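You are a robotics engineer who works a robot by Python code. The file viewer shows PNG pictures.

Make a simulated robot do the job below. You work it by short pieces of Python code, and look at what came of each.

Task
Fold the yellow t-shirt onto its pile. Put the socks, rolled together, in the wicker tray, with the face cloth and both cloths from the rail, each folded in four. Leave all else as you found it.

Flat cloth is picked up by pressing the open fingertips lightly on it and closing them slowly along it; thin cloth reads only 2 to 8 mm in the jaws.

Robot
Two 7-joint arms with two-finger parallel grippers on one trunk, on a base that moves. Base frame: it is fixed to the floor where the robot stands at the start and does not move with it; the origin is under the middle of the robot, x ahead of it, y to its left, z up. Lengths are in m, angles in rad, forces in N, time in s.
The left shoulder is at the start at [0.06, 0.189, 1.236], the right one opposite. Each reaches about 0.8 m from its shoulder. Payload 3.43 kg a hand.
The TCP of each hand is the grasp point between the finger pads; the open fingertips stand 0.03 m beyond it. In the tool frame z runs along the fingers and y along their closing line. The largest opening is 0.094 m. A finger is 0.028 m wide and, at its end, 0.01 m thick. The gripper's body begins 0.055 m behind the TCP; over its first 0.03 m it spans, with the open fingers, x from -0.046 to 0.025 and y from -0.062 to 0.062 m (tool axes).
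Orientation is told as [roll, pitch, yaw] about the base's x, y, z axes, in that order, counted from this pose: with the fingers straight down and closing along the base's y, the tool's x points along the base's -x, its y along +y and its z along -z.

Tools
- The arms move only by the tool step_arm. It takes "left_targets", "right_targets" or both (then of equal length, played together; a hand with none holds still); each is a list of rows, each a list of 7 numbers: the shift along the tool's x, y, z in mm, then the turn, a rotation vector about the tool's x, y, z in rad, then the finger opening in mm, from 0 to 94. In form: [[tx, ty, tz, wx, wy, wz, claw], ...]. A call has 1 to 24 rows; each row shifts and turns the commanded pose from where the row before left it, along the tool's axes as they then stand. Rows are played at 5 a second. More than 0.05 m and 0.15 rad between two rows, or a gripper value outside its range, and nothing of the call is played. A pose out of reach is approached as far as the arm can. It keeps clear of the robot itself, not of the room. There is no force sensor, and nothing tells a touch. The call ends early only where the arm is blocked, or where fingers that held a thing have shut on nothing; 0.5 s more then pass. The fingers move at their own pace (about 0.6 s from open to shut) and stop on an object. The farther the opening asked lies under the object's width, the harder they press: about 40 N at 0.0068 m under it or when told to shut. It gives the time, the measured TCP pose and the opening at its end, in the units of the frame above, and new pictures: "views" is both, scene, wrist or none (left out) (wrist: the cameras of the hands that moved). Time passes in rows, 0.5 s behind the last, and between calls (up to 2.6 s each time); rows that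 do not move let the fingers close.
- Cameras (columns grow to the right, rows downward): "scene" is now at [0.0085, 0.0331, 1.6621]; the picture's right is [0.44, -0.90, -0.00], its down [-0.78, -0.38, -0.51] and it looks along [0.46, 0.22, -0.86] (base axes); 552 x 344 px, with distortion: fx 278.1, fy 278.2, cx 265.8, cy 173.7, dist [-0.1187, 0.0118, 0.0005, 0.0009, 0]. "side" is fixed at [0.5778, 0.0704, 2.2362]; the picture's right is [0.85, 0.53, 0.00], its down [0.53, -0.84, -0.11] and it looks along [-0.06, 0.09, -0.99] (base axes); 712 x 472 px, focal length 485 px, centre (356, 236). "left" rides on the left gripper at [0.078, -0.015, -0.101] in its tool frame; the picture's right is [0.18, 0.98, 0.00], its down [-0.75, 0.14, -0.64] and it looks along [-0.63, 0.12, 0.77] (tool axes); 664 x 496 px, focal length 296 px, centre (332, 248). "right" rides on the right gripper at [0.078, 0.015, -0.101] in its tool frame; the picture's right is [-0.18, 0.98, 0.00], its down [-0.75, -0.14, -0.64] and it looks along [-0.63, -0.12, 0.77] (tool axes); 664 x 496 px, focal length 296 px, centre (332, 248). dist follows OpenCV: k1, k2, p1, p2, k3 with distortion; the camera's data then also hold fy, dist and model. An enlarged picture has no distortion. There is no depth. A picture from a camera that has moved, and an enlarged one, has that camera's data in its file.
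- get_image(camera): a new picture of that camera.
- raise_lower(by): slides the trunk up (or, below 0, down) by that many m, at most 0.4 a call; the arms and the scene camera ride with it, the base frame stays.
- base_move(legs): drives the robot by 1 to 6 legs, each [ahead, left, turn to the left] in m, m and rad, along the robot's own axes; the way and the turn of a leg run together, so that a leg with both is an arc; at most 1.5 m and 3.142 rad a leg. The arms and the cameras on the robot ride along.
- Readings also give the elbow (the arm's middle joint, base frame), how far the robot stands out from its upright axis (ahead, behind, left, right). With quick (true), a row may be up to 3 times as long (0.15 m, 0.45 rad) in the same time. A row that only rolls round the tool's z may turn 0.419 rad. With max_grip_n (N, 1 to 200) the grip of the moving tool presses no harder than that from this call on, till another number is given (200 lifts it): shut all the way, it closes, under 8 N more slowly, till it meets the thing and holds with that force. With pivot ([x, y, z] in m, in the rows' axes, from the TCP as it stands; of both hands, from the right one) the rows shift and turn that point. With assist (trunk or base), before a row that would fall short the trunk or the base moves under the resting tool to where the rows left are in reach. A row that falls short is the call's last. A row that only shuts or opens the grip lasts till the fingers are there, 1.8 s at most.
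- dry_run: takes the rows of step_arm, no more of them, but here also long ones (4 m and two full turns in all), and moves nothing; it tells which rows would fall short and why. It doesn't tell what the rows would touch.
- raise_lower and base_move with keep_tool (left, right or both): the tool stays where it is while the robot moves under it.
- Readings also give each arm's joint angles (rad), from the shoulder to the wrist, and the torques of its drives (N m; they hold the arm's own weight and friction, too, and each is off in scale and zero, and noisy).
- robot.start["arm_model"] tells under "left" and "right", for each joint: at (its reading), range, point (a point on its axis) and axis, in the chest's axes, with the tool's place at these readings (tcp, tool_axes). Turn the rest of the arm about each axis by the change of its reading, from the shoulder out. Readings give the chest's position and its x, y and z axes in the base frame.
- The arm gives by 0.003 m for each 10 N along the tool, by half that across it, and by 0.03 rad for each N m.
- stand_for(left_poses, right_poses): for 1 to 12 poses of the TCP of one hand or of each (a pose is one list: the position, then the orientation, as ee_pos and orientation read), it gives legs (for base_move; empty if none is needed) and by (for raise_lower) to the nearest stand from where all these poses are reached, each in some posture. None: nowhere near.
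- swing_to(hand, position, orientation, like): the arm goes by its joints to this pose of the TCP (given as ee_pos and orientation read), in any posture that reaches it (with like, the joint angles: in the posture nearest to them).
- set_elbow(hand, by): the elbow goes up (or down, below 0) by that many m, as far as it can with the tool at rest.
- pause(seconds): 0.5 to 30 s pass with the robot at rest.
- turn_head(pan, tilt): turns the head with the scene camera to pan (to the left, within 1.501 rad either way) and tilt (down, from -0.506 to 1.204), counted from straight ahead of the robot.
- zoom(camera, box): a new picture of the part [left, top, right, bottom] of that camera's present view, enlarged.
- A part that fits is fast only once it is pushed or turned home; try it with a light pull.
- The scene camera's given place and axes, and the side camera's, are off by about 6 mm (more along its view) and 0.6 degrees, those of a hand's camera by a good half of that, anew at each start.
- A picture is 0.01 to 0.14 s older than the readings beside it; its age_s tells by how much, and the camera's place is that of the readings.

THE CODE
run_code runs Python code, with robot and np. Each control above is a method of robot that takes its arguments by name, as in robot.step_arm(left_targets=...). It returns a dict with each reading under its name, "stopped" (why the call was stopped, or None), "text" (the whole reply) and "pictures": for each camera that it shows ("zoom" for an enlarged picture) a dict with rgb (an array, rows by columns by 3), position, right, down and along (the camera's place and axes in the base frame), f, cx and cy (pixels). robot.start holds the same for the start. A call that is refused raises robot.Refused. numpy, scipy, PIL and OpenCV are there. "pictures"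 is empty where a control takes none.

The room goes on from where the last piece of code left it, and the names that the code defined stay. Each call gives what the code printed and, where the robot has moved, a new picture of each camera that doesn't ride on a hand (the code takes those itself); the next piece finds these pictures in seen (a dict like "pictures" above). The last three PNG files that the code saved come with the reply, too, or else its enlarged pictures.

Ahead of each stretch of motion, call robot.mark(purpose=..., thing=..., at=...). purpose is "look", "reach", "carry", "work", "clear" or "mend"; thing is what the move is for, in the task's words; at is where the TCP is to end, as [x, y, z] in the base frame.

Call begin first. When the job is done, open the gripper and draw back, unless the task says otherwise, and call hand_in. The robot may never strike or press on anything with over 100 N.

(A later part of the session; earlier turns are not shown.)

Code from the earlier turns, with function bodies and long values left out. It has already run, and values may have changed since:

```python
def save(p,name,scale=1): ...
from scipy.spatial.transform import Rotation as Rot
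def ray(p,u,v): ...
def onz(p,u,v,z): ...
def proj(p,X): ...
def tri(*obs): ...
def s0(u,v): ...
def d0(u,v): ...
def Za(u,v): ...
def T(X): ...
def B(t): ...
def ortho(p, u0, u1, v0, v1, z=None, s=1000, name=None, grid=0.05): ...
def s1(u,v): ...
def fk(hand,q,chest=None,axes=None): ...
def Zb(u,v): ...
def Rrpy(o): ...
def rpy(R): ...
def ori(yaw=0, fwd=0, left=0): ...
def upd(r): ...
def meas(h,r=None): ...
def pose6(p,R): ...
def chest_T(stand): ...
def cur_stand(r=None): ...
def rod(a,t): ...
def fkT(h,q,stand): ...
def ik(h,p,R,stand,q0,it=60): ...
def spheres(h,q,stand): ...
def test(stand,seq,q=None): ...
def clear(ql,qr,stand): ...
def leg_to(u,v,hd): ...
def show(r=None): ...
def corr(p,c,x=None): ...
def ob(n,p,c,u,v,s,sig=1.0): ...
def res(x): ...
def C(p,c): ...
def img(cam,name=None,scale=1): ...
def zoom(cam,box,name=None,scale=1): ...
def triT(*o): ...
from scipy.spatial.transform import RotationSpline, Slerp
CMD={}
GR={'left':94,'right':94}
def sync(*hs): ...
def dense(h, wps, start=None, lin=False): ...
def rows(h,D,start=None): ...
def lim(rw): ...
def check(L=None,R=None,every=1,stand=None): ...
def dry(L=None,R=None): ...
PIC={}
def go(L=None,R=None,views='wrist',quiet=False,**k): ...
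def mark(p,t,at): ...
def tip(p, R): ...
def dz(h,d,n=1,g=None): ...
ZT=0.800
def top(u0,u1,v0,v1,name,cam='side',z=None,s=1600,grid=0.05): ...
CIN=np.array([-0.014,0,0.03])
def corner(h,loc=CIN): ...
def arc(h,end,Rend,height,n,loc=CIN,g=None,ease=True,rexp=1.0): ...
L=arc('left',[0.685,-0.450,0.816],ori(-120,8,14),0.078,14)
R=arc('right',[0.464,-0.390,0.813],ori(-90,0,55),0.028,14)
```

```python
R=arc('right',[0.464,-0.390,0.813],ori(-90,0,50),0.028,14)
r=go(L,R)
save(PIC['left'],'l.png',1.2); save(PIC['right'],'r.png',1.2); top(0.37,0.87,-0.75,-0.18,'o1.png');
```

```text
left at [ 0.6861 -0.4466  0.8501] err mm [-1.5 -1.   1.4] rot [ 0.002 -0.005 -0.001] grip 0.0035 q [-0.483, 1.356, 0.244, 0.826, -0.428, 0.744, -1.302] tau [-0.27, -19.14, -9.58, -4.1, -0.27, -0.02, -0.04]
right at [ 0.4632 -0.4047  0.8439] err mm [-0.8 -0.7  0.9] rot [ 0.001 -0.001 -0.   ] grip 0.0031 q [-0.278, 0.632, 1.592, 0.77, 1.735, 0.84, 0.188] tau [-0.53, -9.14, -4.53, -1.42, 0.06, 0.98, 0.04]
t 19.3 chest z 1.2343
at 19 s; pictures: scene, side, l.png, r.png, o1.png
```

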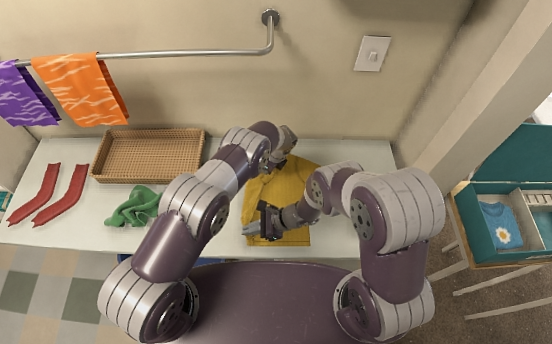

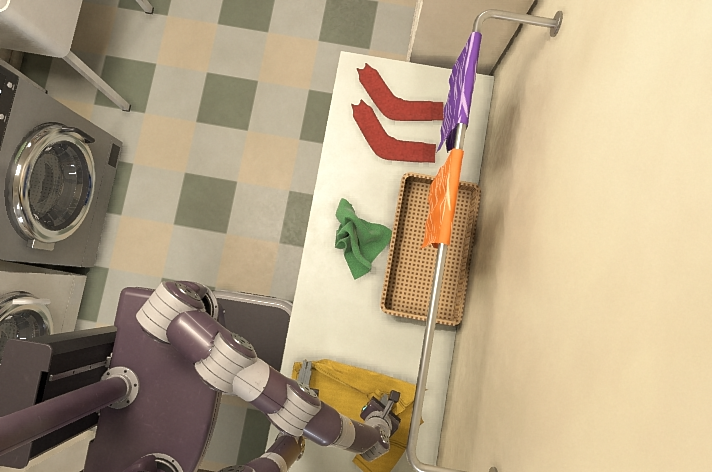

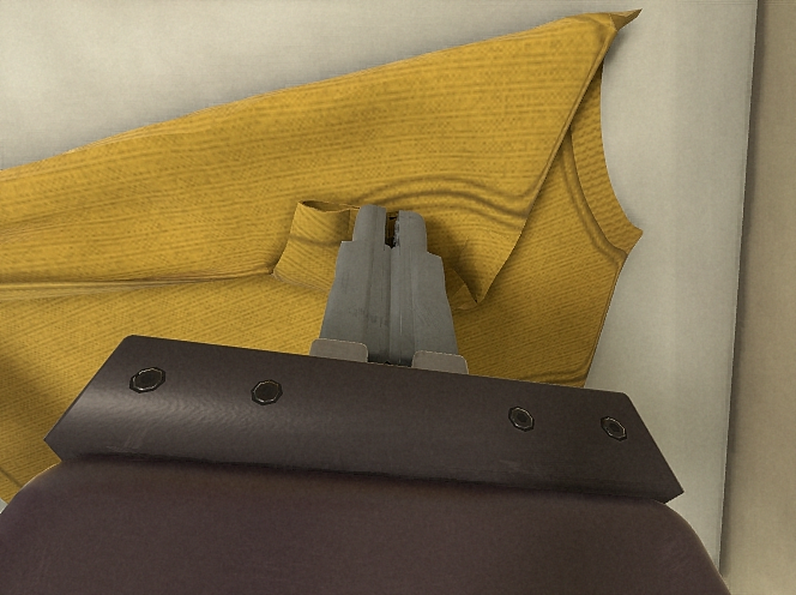

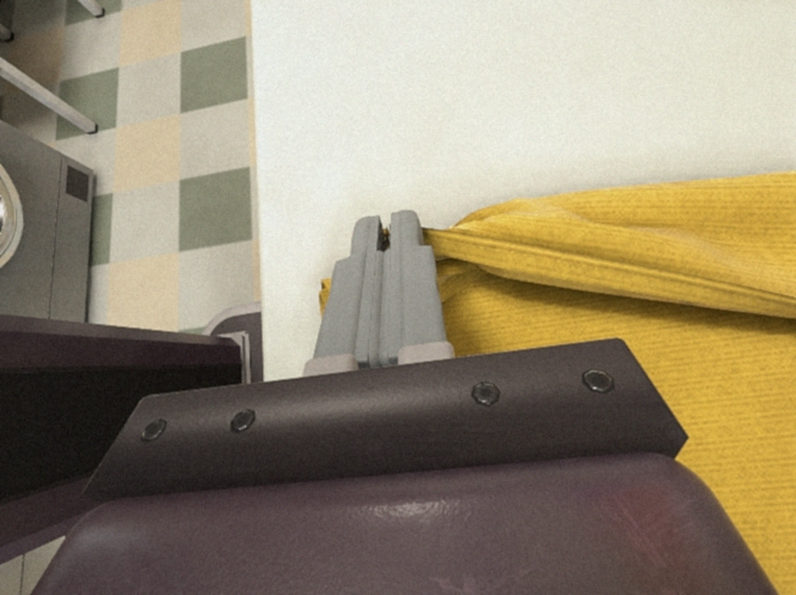

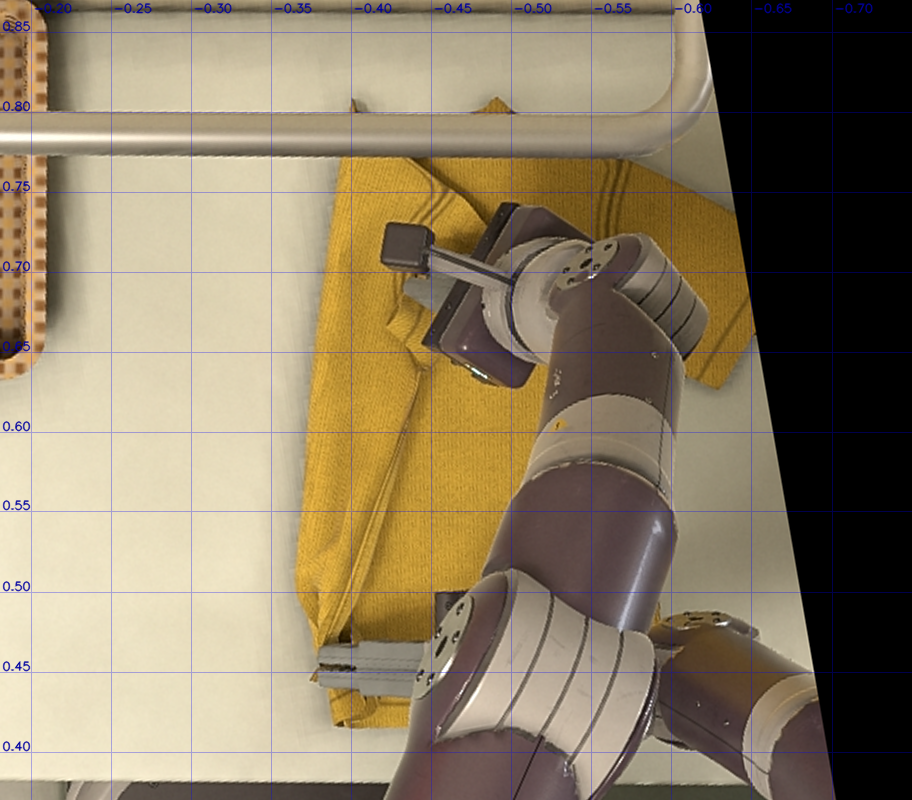

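```python
def cw(n,c,R,g=None,loc=CIN): return (n,np.array(c,float)-R@loc,R,g)
mark('mend','yellow t-shirt',[0.68,-0.32,0.875])
L=dense('left',[cw(4,[0.685,-0.40,0.845],ori(-103,6,10)),cw(4,[0.686,-0.325,0.846],ori(-82,3,5))])
R=dense('right',[cw(4,[0.464,-0.372,0.828],ori(-90,0,46)),cw(4,[0.464,-0.338,0.828],ori(-90,0,40))])
dry(L,R)
r=go(L,R)
save(PIC['left'],'l.png',1.2); save(PIC['right'],'r.png',1.2); top(0.37,0.87,-0.75,-0.18,'o1.png');
```

```text
left 8 (21.9, 0.095); right 8 (11.1, 0.026); every row is in reach
model: err 0.0002 {'arms': (0.046, 0), 'rail': (0.093, 7), 'wall': (0.113, 7), 'frame': (0.355, 0)} [-0.16  1.1   0.38  1.07 -0.18  0.55 -1.14] [-0.54  0.53  1.51  0.85  1.8   0.6   0.4 ]
left at [ 0.6822 -0.314   0.8776] err mm [-0.2 -0.2  0.6] rot [-0.001  0.001 -0.001] grip 0.0035 q [-0.159, 1.063, 0.473, 1.007, -0.173, 0.565, -1.141] tau [-0.22, -17.14, -9.13, -3.68, -0.08, 0.01, 0.03]
right at [ 0.4629 -0.3468  0.8606] err mm [-1.1 -0.2  0.6] rot [ 0.006 -0.    -0.001] grip 0.0031 q [-0.538, 0.55, 1.478, 0.88, 1.843, 0.607, 0.349] tau [-0.03, -10.46, -6.41, -1.97, 0.11, 0.85, 0.02]
t 21.5 chest z 1.2387
at 22 s; pictures: scene, side, l.png, r.png, o1.png
```

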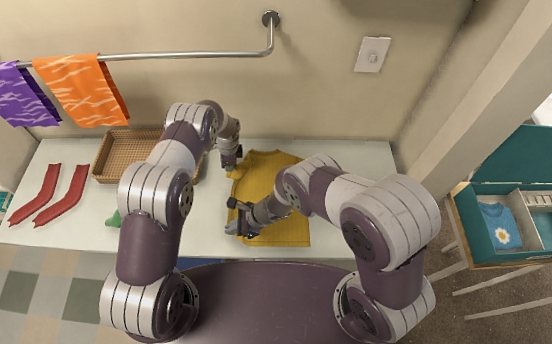

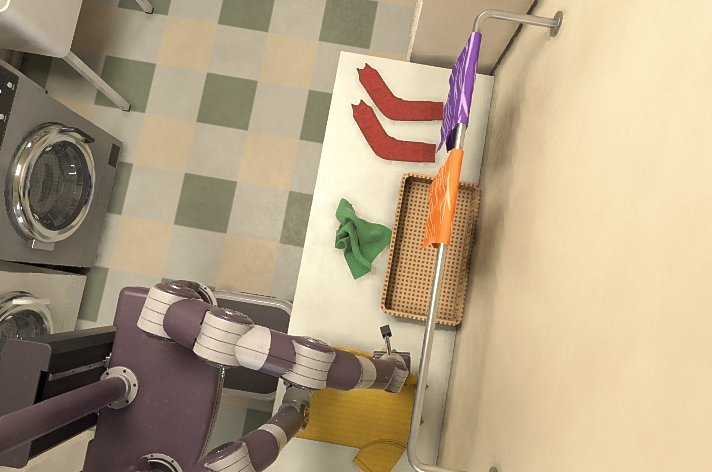

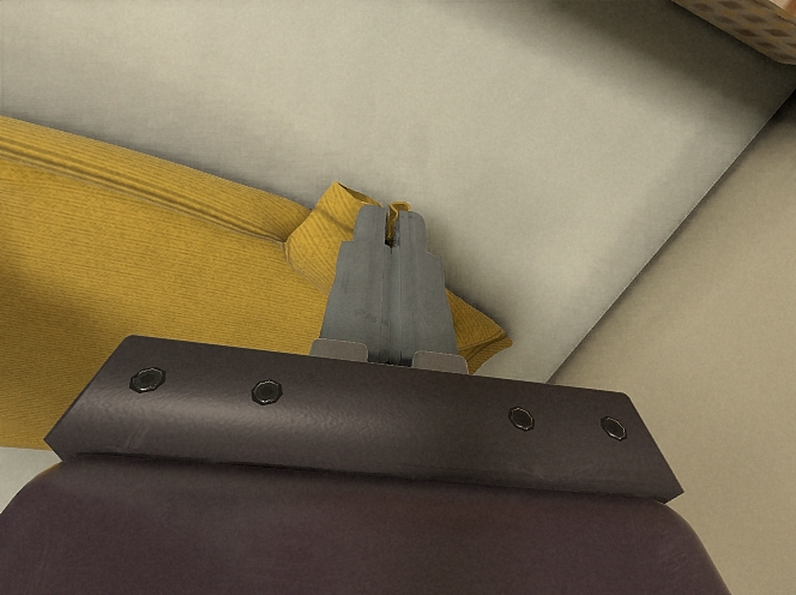

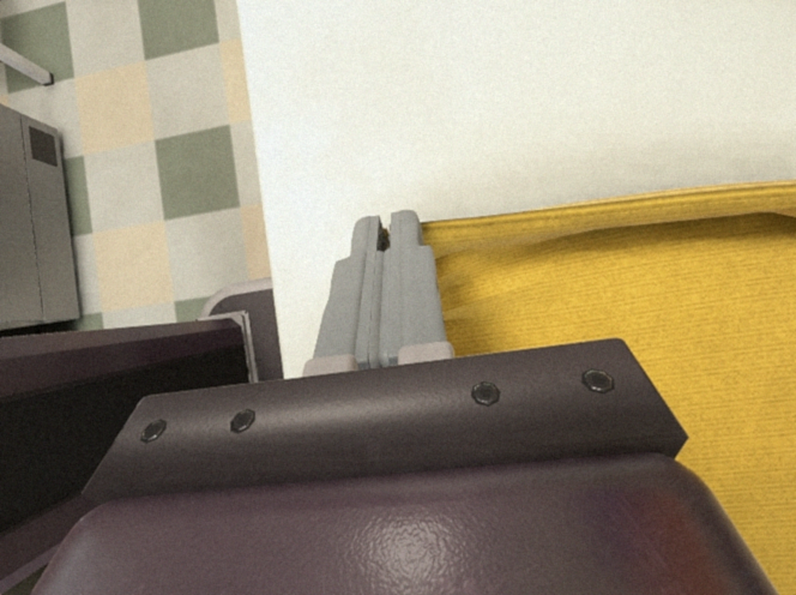

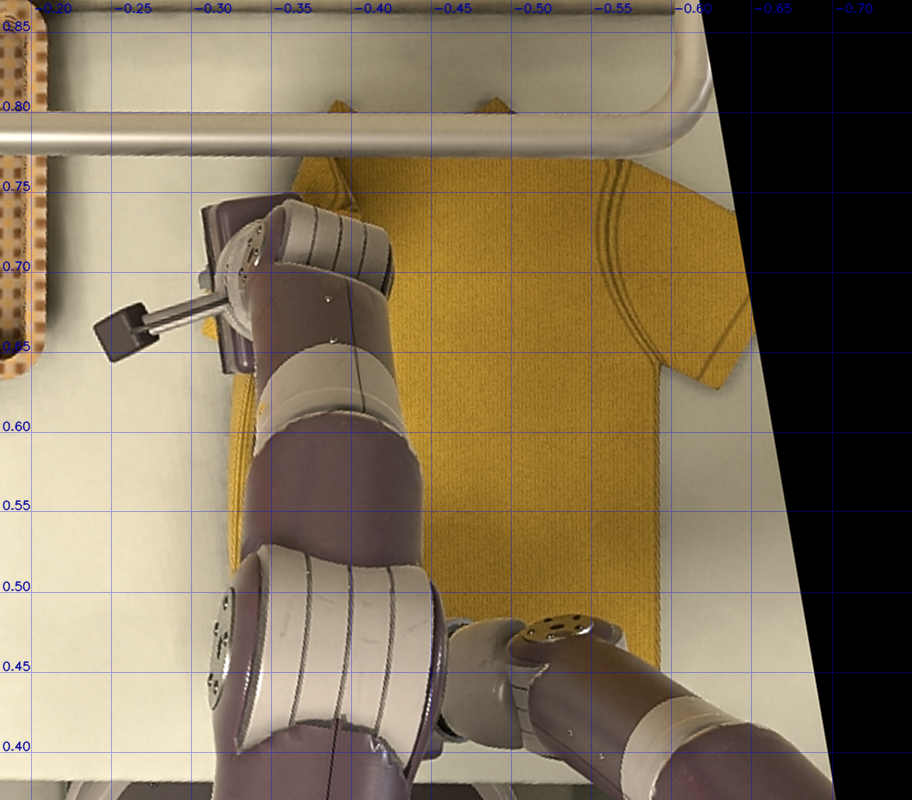

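```python
zoom('scene',[205,130,325,255],'z1.png',2);zoom('left',[180,100,500,330],'z2.png',1.5);
```

```text
at 22 s; pictures: z1.png, z2.png
```

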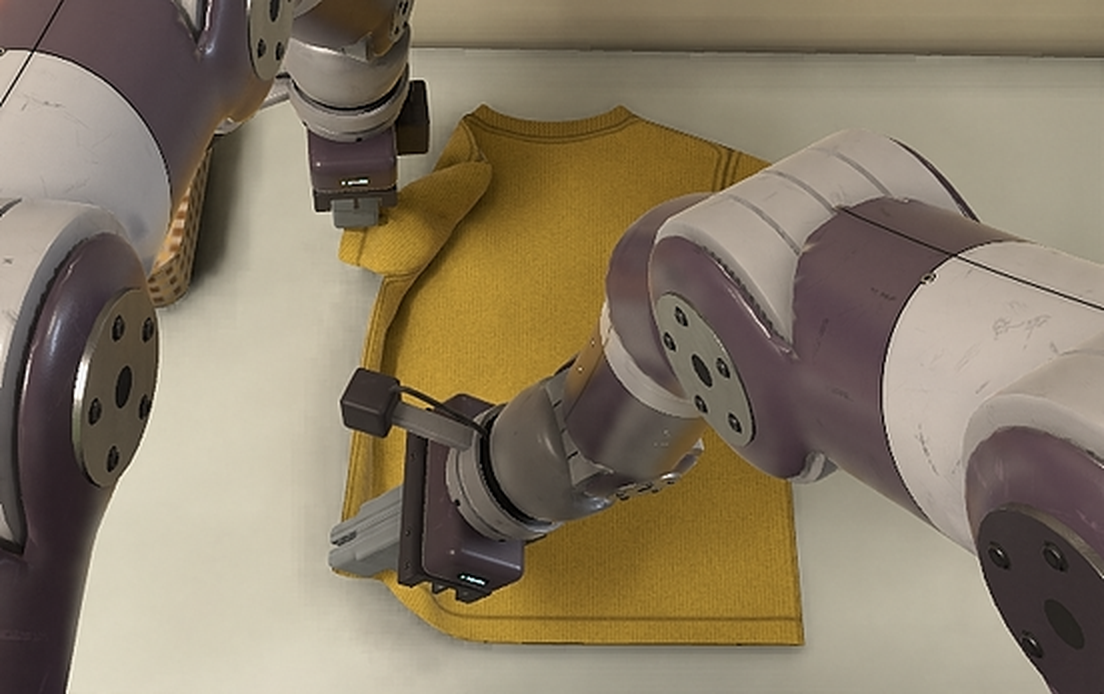

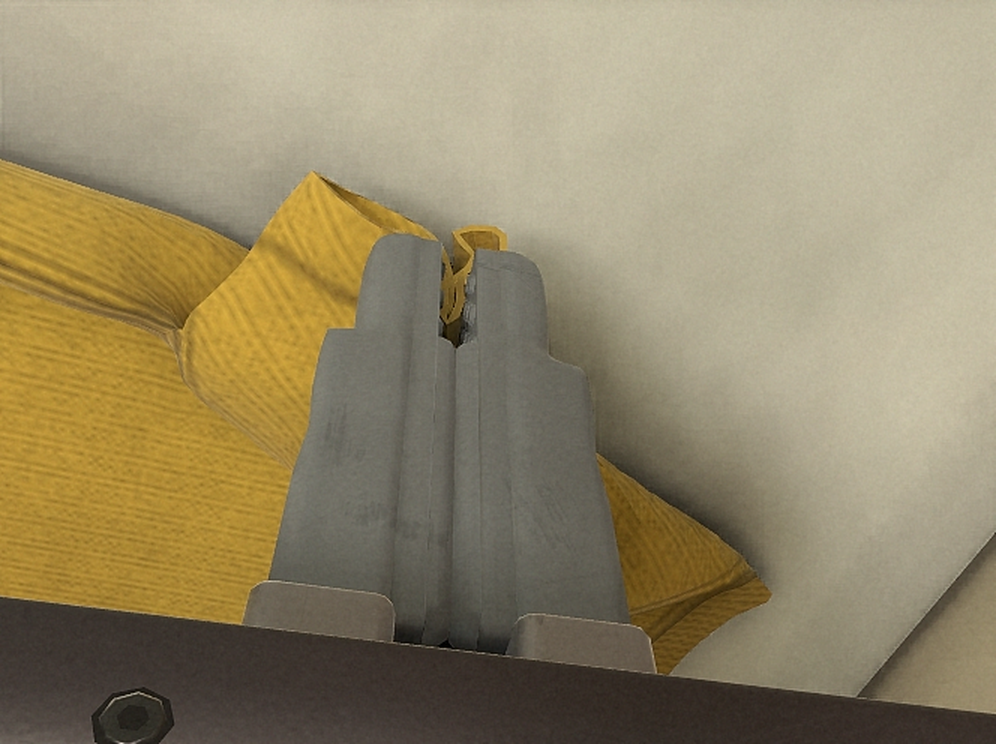

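```python
L=dense('left',[cw(4,[0.692,-0.272,0.822],ori(-62,2,2)),cw(1,[0.692,-0.272,0.822],ori(-62,2,2)),cw(4,[0.690,-0.345,0.843],ori(-76,5,10)),cw(5,[0.688,-0.414,0.818],ori(-92,8,20))])
R=dense('right',[cw(4,[0.462,-0.332,0.822],ori(-90,0,38)),cw(1,[0.462,-0.332,0.822],ori(-90,0,38)),cw(4,[0.460,-0.352,0.826],ori(-90,0,45)),cw(5,[0.460,-0.376,0.812],ori(-90,0,52))])
dry(L,R)
r=go(L,R)
save(PIC['left'],'l.png',1.2); zoom('scene',[205,130,325,255],'z1.png',1.5); top(0.37,0.87,-0.75,-0.18,'o1.png');
```

```text
left 14 (26.3, 0.088); right 14 (7.9, 0.031); every row is in reach
model: err 0.0001 {'arms': (0.039, 13), 'rail': (0.097, 0), 'wall': (0.111, 1), 'frame': (0.356, 13)} [-0.46  1.33  0.36  0.75 -0.53  0.81 -0.77] [-0.31  0.71  1.55  0.75  1.8   0.87  0.16]
left at [ 0.683  -0.4114  0.8519] err mm [-1.1 -0.3  1.2] rot [-0.001 -0.005 -0.003] grip 0.0035 q [-0.459, 1.304, 0.372, 0.773, -0.545, 0.789, -0.754] tau [-0.19, -17.61, -9.6, -4.51, -0.36, 0.08, -0.08]
right at [ 0.4592 -0.3916  0.8422] err mm [-0.8 -0.6  0.7] rot [ 0.001 -0.    -0.001] grip 0.0031 q [-0.311, 0.733, 1.475, 0.846, 1.829, 0.885, 0.105] tau [-1.02, -10.34, -4.14, -1.01, 0.1, 0.85, 0.07]
t 25.1 chest z 1.2392
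at 25 s; pictures: scene, side, l.png, z1.png, o1.png
```

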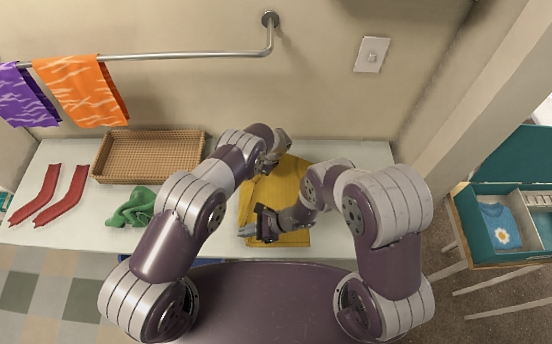

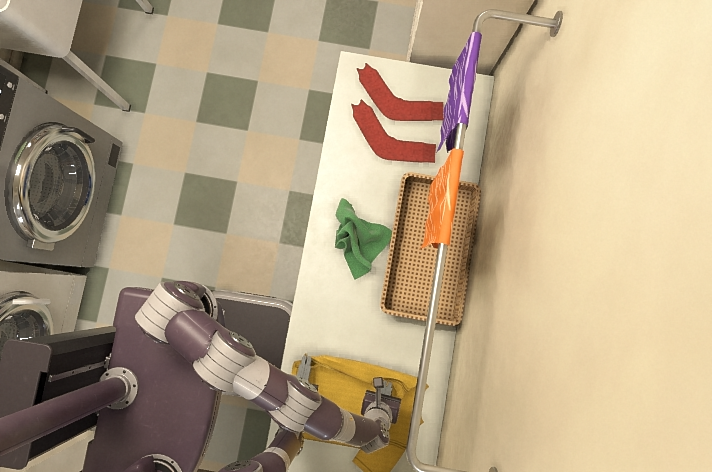

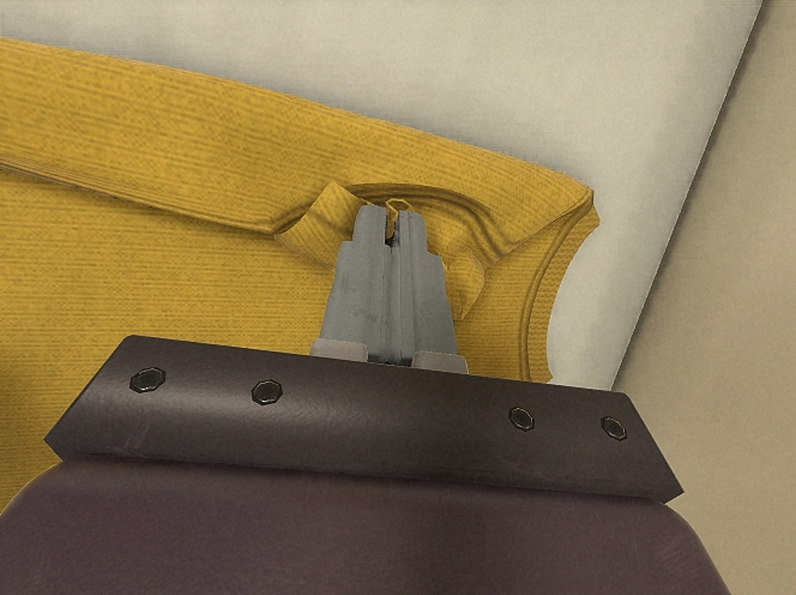

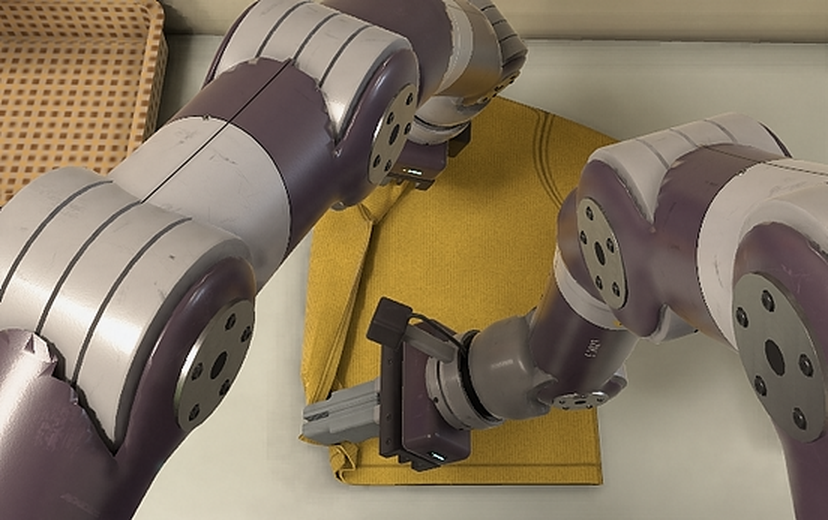

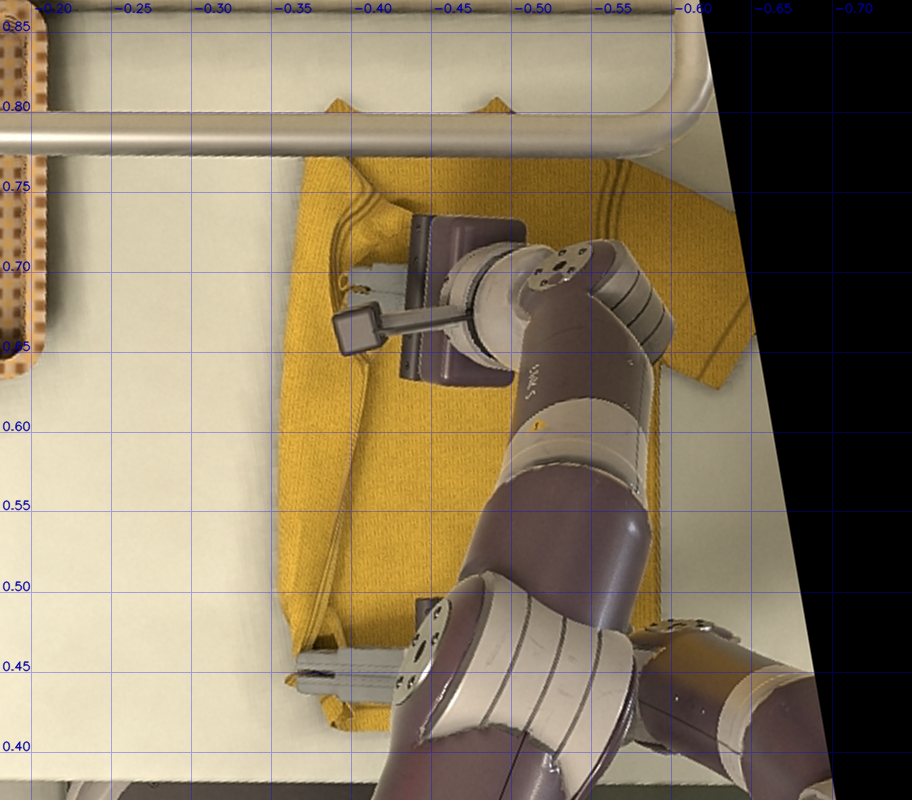

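```python
mark('clear','yellow t-shirt',[0.62,-0.44,0.93])
pl,pr=CMD['left'][0],CMD['right'][0]
L=dense('left',[(3,pl+[0,-0.008,0.002],None,44),(3,pl+[0,-0.035,0.022],None,44),(5,[0.60,-0.40,0.94],ori(-90,5,5),44)])
R=dense('right',[(3,pr+[-0.010,-0.006,0.002],None,44),(3,pr+[-0.010,-0.035,0.022],None,44),(5,[0.49,-0.55,0.93],ori(-90,0,20),44)])
dry(L,R)
r=go(L,R)
save(PIC['left'],'l.png',1.2); zoom('scene',[205,130,325,255],'z1.png',1.5); top(0.37,0.87,-0.75,-0.18,'o1.png');
```

```text
left 11 (36.0, 0.054); right 11 (38.8, 0.112); every row is in reach
model: err 0.0002 {'arms': (0.031, 3), 'rail': (0.119, 8), 'wall': (0.119, 0), 'frame': (0.308, 10)} [-0.4   0.68  0.64  1.35 -0.27  0.44 -0.95] [-0.06  0.28  1.14  1.54  1.16  0.38  0.51]
left at [ 0.5989 -0.4     0.9415] err mm [-1.1  0.   1.5] rot [-0.003  0.     0.002] grip 0.0436 q [-0.396, 0.675, 0.632, 1.365, -0.269, 0.433, -0.941] tau [-0.41, -14.47, -8.71, -3.17, -0.03, 0.0, 0.0]
right at [ 0.4887 -0.5502  0.9303] err mm [-1.3 -0.2  0.3] rot [ 0.011 -0.005 -0.006] grip 0.0442 q [-0.047, 0.269, 1.147, 1.546, 1.19, 0.387, 0.476] tau [-0.55, -8.93, -6.99, -1.36, 0.02, 0.35, 0.02]
t 27.8 chest z 1.2392
at 28 s; pictures: scene, side, l.png, z1.png, o1.png
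```

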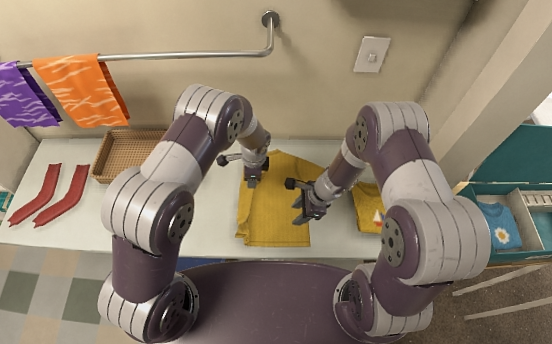

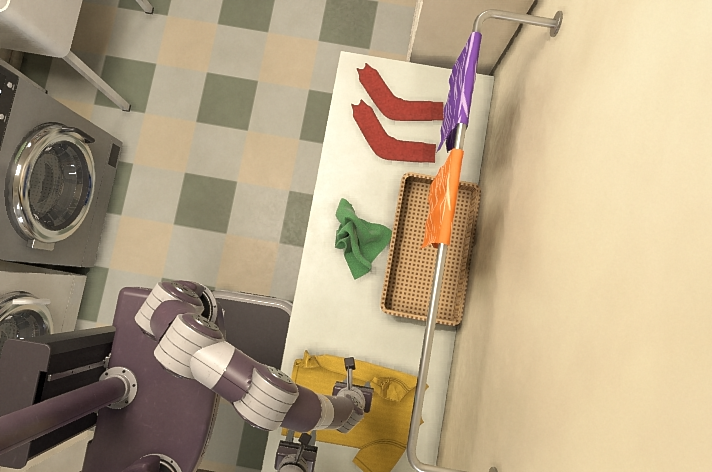

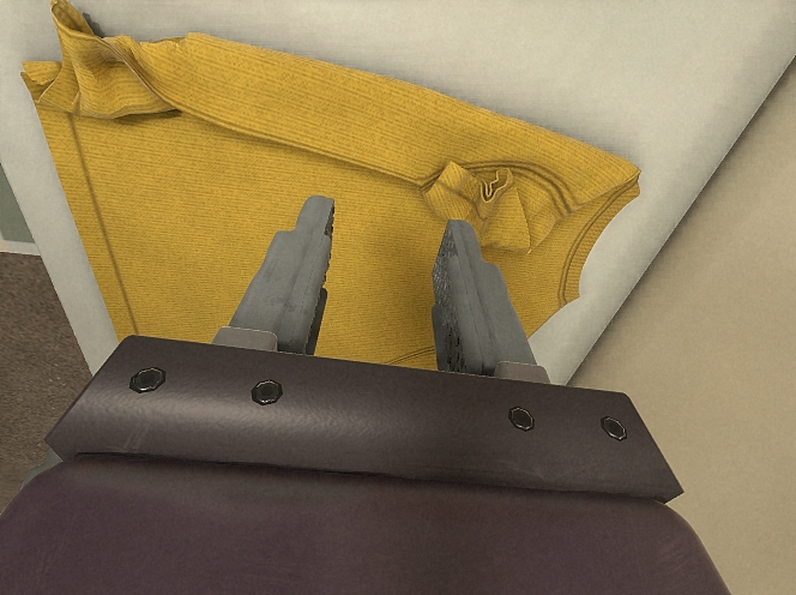

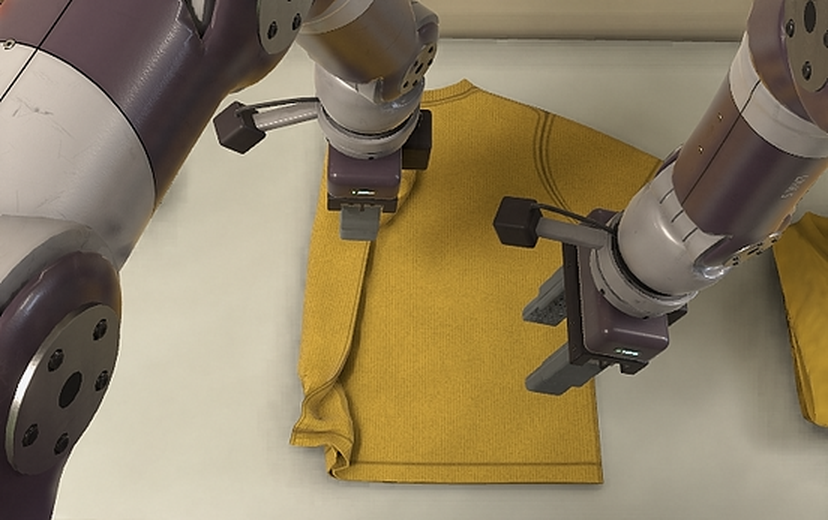

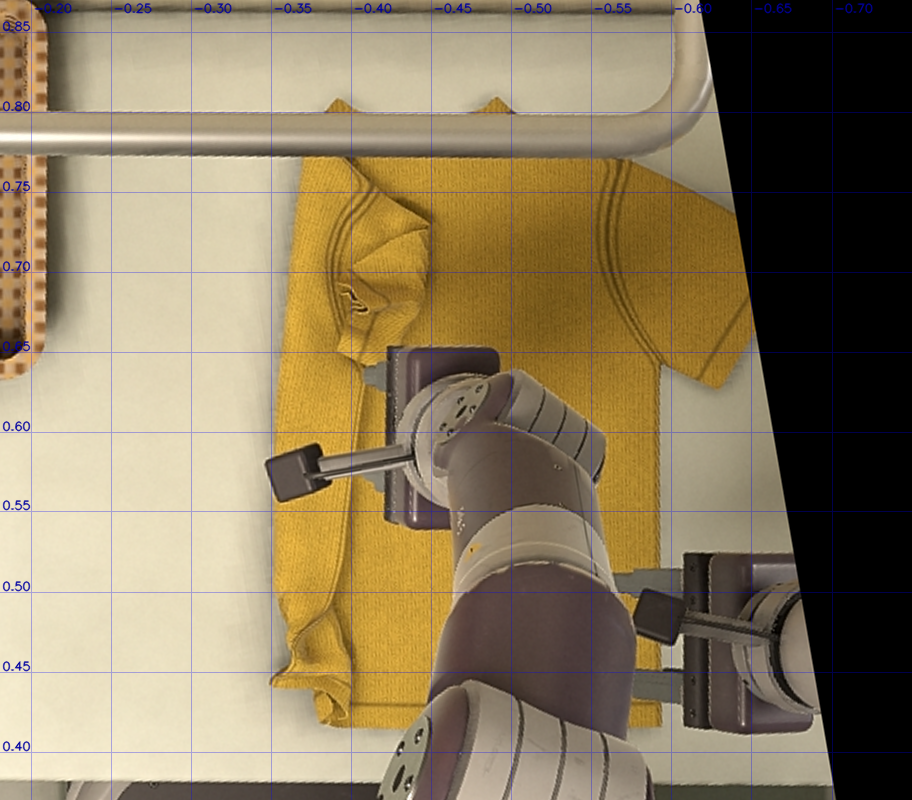

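```python
za1=zoom('left',[330,100,540,240],'z1.png',1.5); za2=zoom('left',[0,0,190,130],'z2.png',1.5); za3=zoom('scene',[222,212,272,252],'z3.png',1.5)
```

```text
at 28 s; pictures: z1.png, z2.png, z3.png
```

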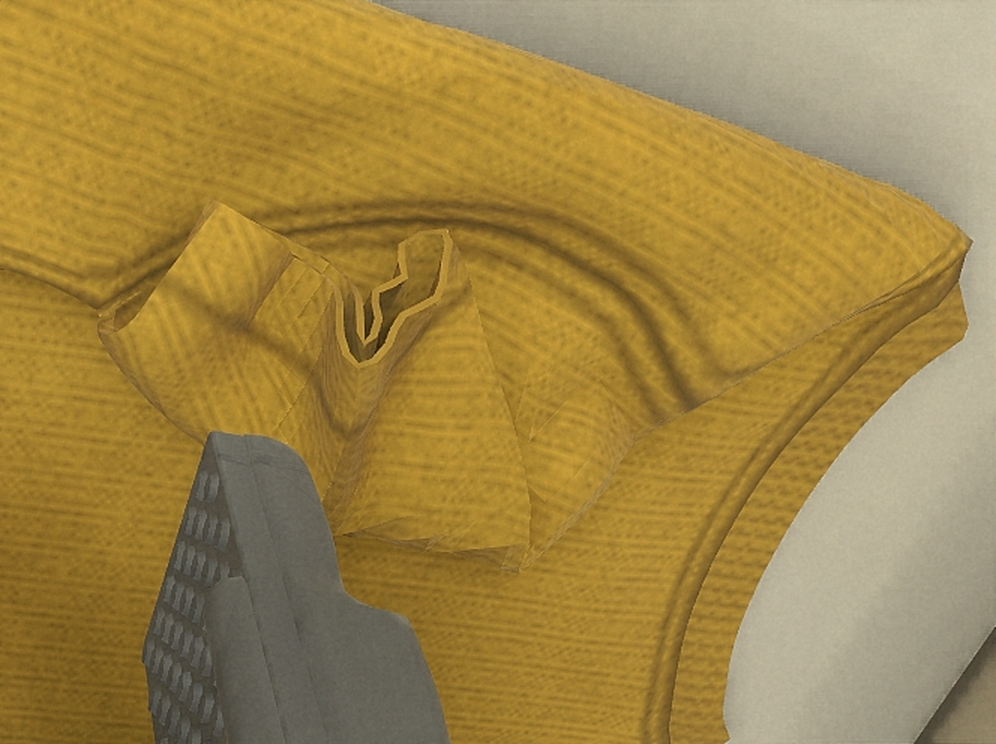

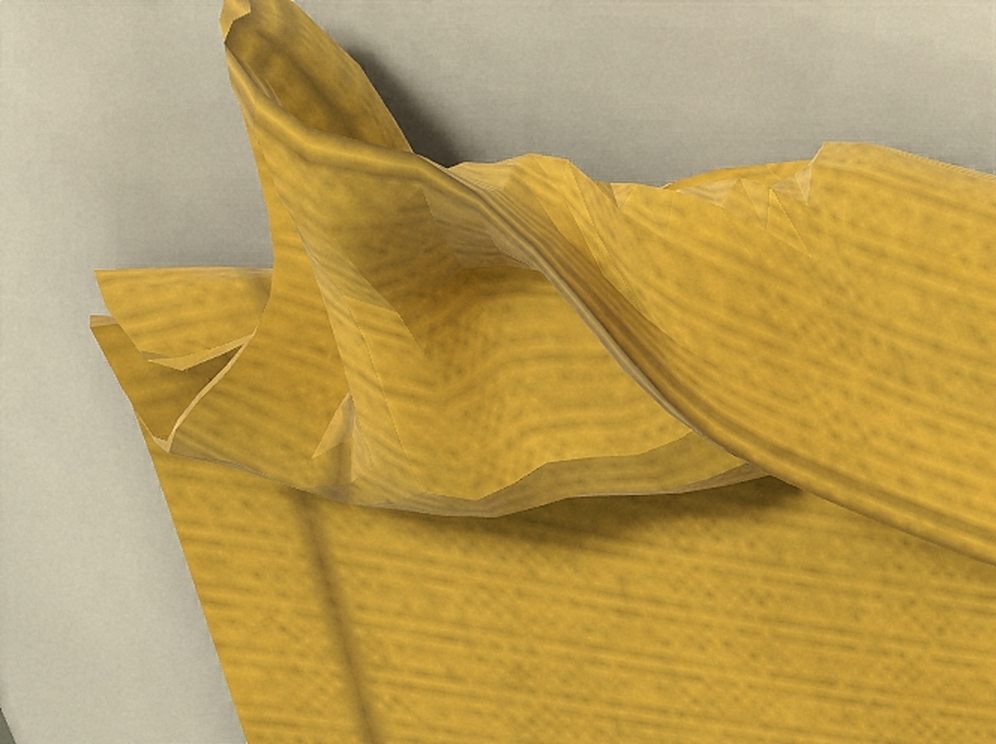

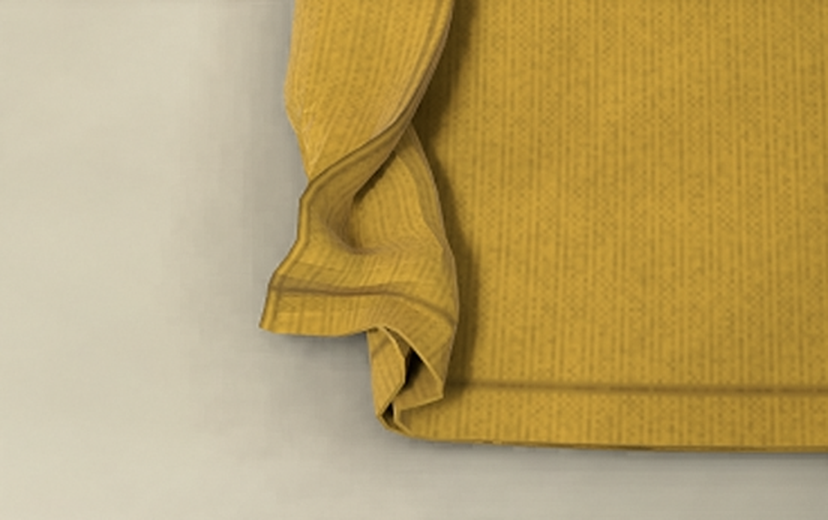

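```python
q=top(0.40,0.78,-0.50,-0.30,'o1.png',s=2400,grid=0.02)
def O(q,u,v,z=None): # observation from a map reading (table coords on the map's plane)
    px=proj(q,B([u,v,ZT+0.004 if z is None else z]))[0]; return (q,px[0],px[1])
print('hem tip',triT((za2,232/1.5,8/1.5),(za3,260/1.5,327/1.5)))
print('hem rev fold',triT((za2,170/1.5,450/1.5),(za3,442/1.5,397/1.5)))
print('hem main fold',triT((za2,95/1.5,270/1.5),(za3,377/1.5,413/1.5)))
print('sleeve inner corner',triT((za1,215/1.5,202/1.5),O(q,0.6505,-0.391)))
print('sleeve rev top',triT((za1,517/1.5,572/1.5),O(q,0.728,-0.449)))
print('pleat',triT((za1,360/1.5,362/1.5),O(q,0.675,-0.409)))
print('outer',triT((za1,430/1.5,232/1.5),O(q,0.692,-0.392)))
print('armpit',triT((za1,100/1.5,305/1.5),O(q,0.640,-0.408)))
```

```text
hem tip (array([ 0.4416, -0.3463,  0.8161]), [0.0018, 0.0018])
hem rev fold (array([ 0.4229, -0.3924,  0.8187]), [0.0027, 0.0027])
hem main fold (array([ 0.4196, -0.3756,  0.8157]), [0.0033, 0.0033])
sleeve inner corner (array([ 0.6512, -0.3894,  0.8014]), [0.002, 0.002])
sleeve rev top (array([ 0.7278, -0.4457,  0.8125]), [0.0016, 0.0016])
pleat (array([ 0.6734, -0.4028,  0.8308]), [0.0014, 0.0014])
outer (array([ 0.6931, -0.3901,  0.7972]), [0.0029, 0.0029])
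armpit (array([ 0.6405, -0.4124,  0.7841]), [0.0011, 0.0011])
at 28 s; pictures: o1.png
```

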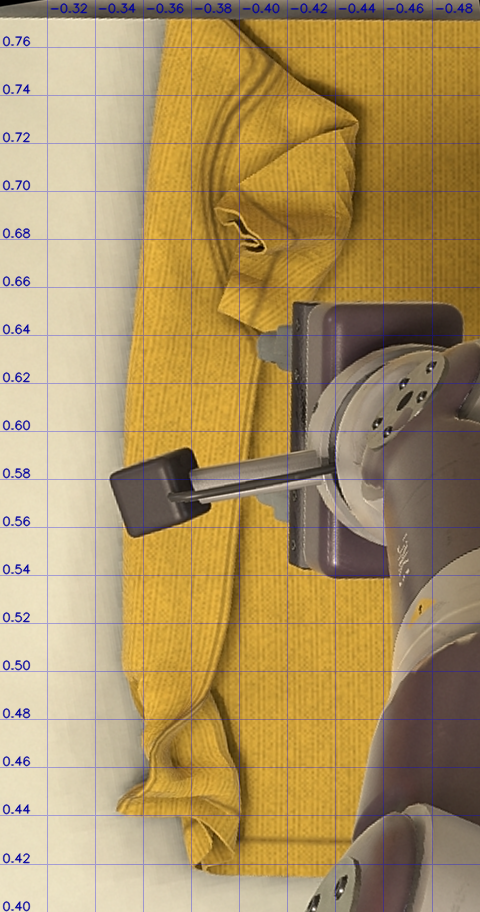

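```python
def ori2(yaw,roll=0,pitch=0):
    # yaw, then roll about the tool's x (+: the +y finger goes lower), pitch about the tool's y
    return ori(yaw)@Rot.from_euler('x',roll,degrees=True).as_matrix()@Rot.from_euler('y',pitch,degrees=True).as_matrix()
Rs=ori2(-14,3); print(Rs[:,1],Rs[:,2])
mark('mend','yellow t-shirt',[0.68,-0.42,0.833])
L=dense('left',[(7,[0.675,-0.375,0.905],ori2(-32,2),8),(3,tip([0.688,-0.371,0.828],Rs),Rs,0)])
dry(L)
r=go(L)
zoom('left',[170,100,510,330],'z1.png',1.5); zoom('scene',[205,130,325,255],'z2.png',1.5);
print(tip)
```

```text
[ 0.2416  0.969  -0.0523] [-0.0127 -0.0508 -0.9986]
left 10 (19.1, 0.146); every row is in reach
model: err 0.0 {'arms': (0.069, 0), 'rail': (0.087, 5), 'wall': (0.124, 8), 'frame': (0.309, 0)} [-0.21  1.24  0.38  0.83  0.08  0.69 -0.12] [-0.05  0.27  1.15  1.55  1.19  0.39  0.48]
left at [ 0.6873 -0.37    0.8591] err mm [-1.  -0.6  1.1] rot [-0.004 -0.001 -0.002] grip 0.0 q [-0.206, 1.216, 0.389, 0.862, 0.089, 0.675, -0.122] tau [0.03, -18.02, -9.1, -3.71, 0.09, -0.07, -0.07]
t 30.4 chest z 1.2393
<function tip at 0x7fa9ed374900>
at 30 s; pictures: scene, side, z1.png, z2.png
```

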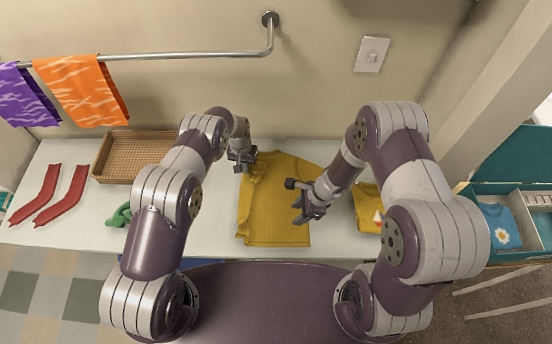

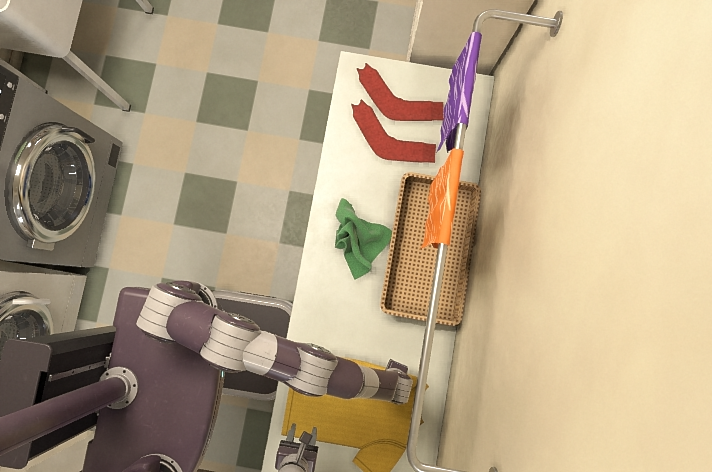

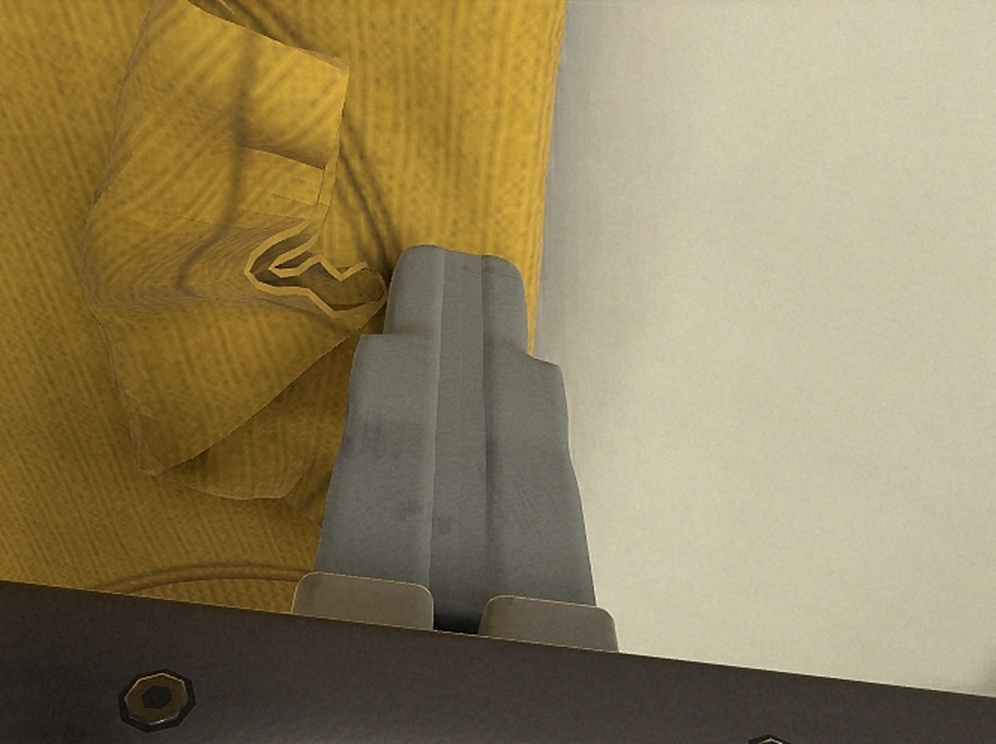

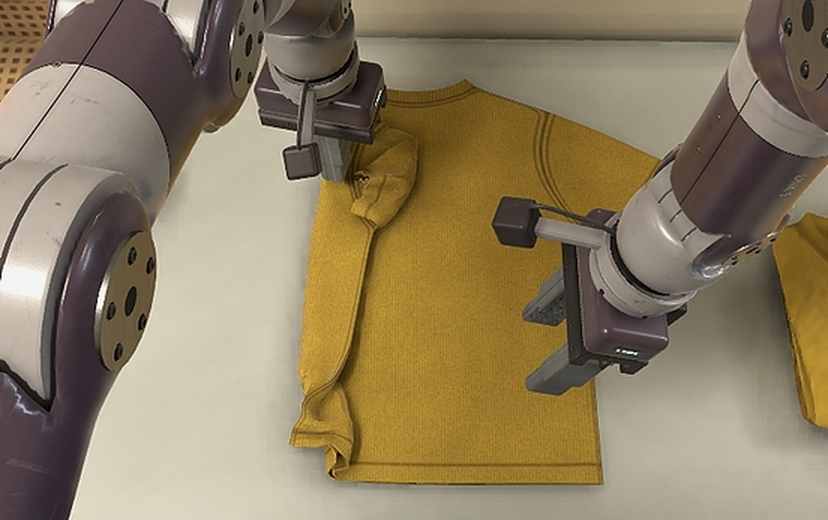

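```python
def spread(h,P0,R,w0,w1,n,side=1):
    # keep the pad edge of the finger on the tool's side*y at P0 while the opening goes from w0 to w1
    return [(np.array(P0)-R@[0,side*w/2000,0.03],R,float(w)) for w in np.linspace(w0,w1,n+1)[1:]]
P0=np.array([0.686,-0.372,0.8005])
L=dense('left',[(3,tip(P0,Rs),None,0)])+spread('left',P0,Rs,0,94,8)
dry(L); r=go(L)
zoom('left',[100,80,560,380],'z1.png',1.5); zoom('scene',[205,130,325,255],'z2.png',1.5);
```

```text
left 11 (9.2, 0.0); every row is in reach
model: err 0.0001 {'arms': (0.104, 10), 'rail': (0.106, 0), 'wall': (0.125, 0), 'frame': (0.309, 0)} [-0.3   1.32  0.36  0.79  0.09  0.67 -0.02] [-0.05  0.27  1.14  1.55  1.19  0.38  0.48]
left at [ 0.6754 -0.4163  0.835 ] err mm [ 0.4 -0.3  2.1] rot [ 0.001 -0.    -0.006] grip 0.094 q [-0.304, 1.3, 0.367, 0.806, 0.082, 0.665, -0.023] tau [-0.15, -17.3, -7.93, -3.03, 0.35, -0.07, -0.03]
t 32.9 chest z 1.2392
at 33 s; pictures: scene, side, z1.png, z2.png
```

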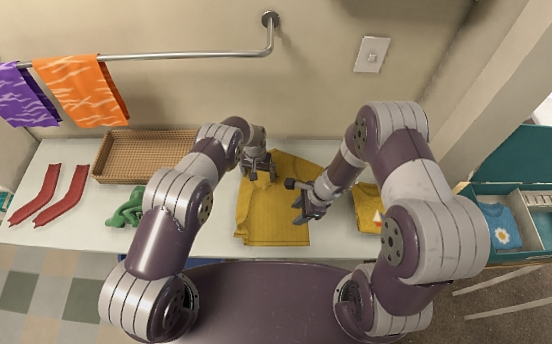

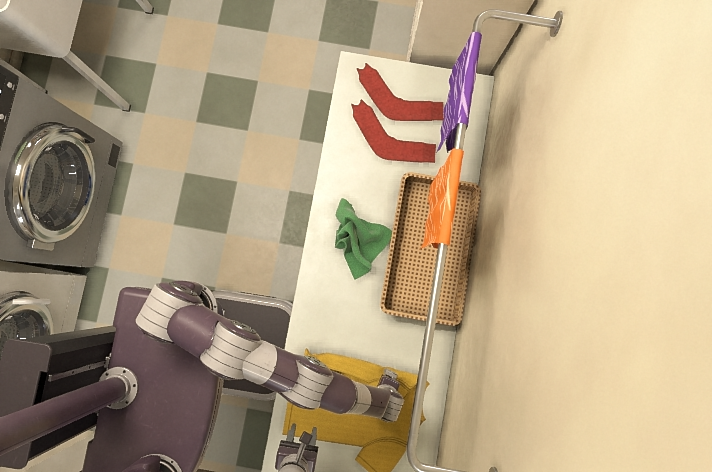

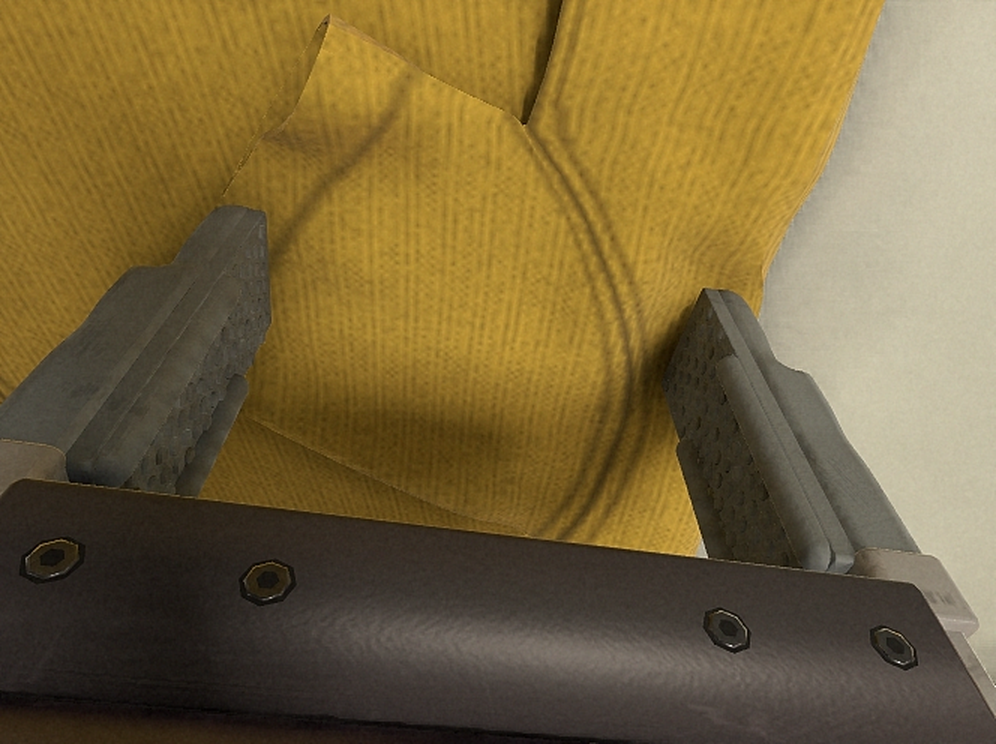

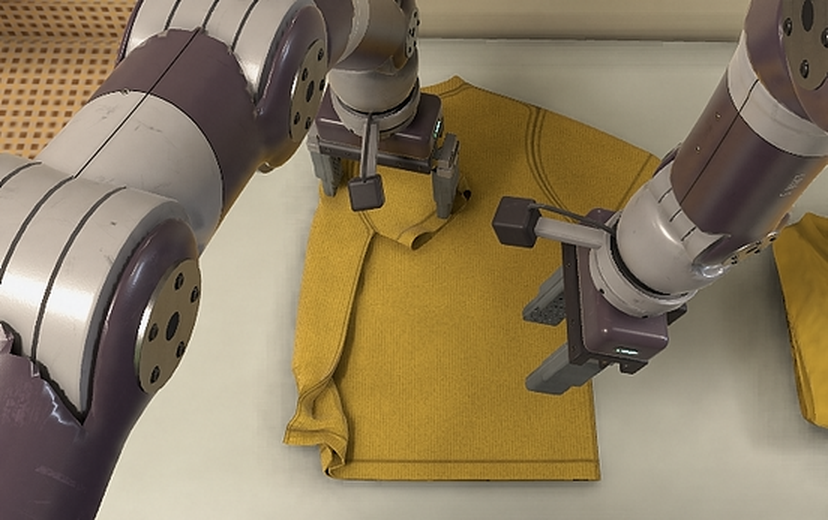

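```python
Rs=ori2(-40,3)
mark('mend','yellow t-shirt',[0.46,-0.39,0.833])
pl=CMD['left'][0]
L=dense('left',[(2,pl+[-0.004,-0.008,0.028],None,90),(5,[0.54,-0.365,0.89],ori2(-33,3),10),(3,tip([0.497,-0.352,0.835],Rs),Rs,0)])
R=dense('right',[(10,[0.60,-0.65,0.93],ori(-20,0,5),36)])
dry(L,R); r=go(L,R)
zl=zoom('left',[130,60,530,360],'z1.png',1.5); zoom('scene',[205,130,345,255],'z2.png',1.5); q=top(0.37,0.87,-0.75,-0.18,'o1.png');
```

```text
left 10 (37.8, 0.066); right 10 (14.9, 0.125); every row is in reach
model: err 0.0002 {'arms': (0.103, 1), 'rail': (0.108, 2), 'wall': (0.139, 0), 'frame': (0.221, 9)} [-0.27  0.63  0.94  1.45  0.32  0.15 -0.76] [0.08 0.62 0.75 1.33 0.2  0.45 0.1 ]
left at [ 0.497  -0.3512  0.8658] err mm [-1.  -0.4  0.8] rot [0.005 0.002 0.002] grip 0.0 q [-0.272, 0.627, 0.929, 1.47, 0.307, 0.147, -0.74] tau [-0.06, -12.01, -7.46, -1.22, -0.08, 0.11, 0.09]
right at [ 0.5998 -0.6511  0.9294] err mm [-0.2 -1.1 -0.6] rot [0.005 0.004 0.002] grip 0.0352 q [0.087, 0.616, 0.764, 1.326, 0.209, 0.454, 0.084] tau [-0.83, -13.08, -7.79, -2.31, -0.05, -0.01, 0.05]
t 35.6 chest z 1.2393
at 36 s; pictures: scene, side, z1.png, z2.png, o1.png
```

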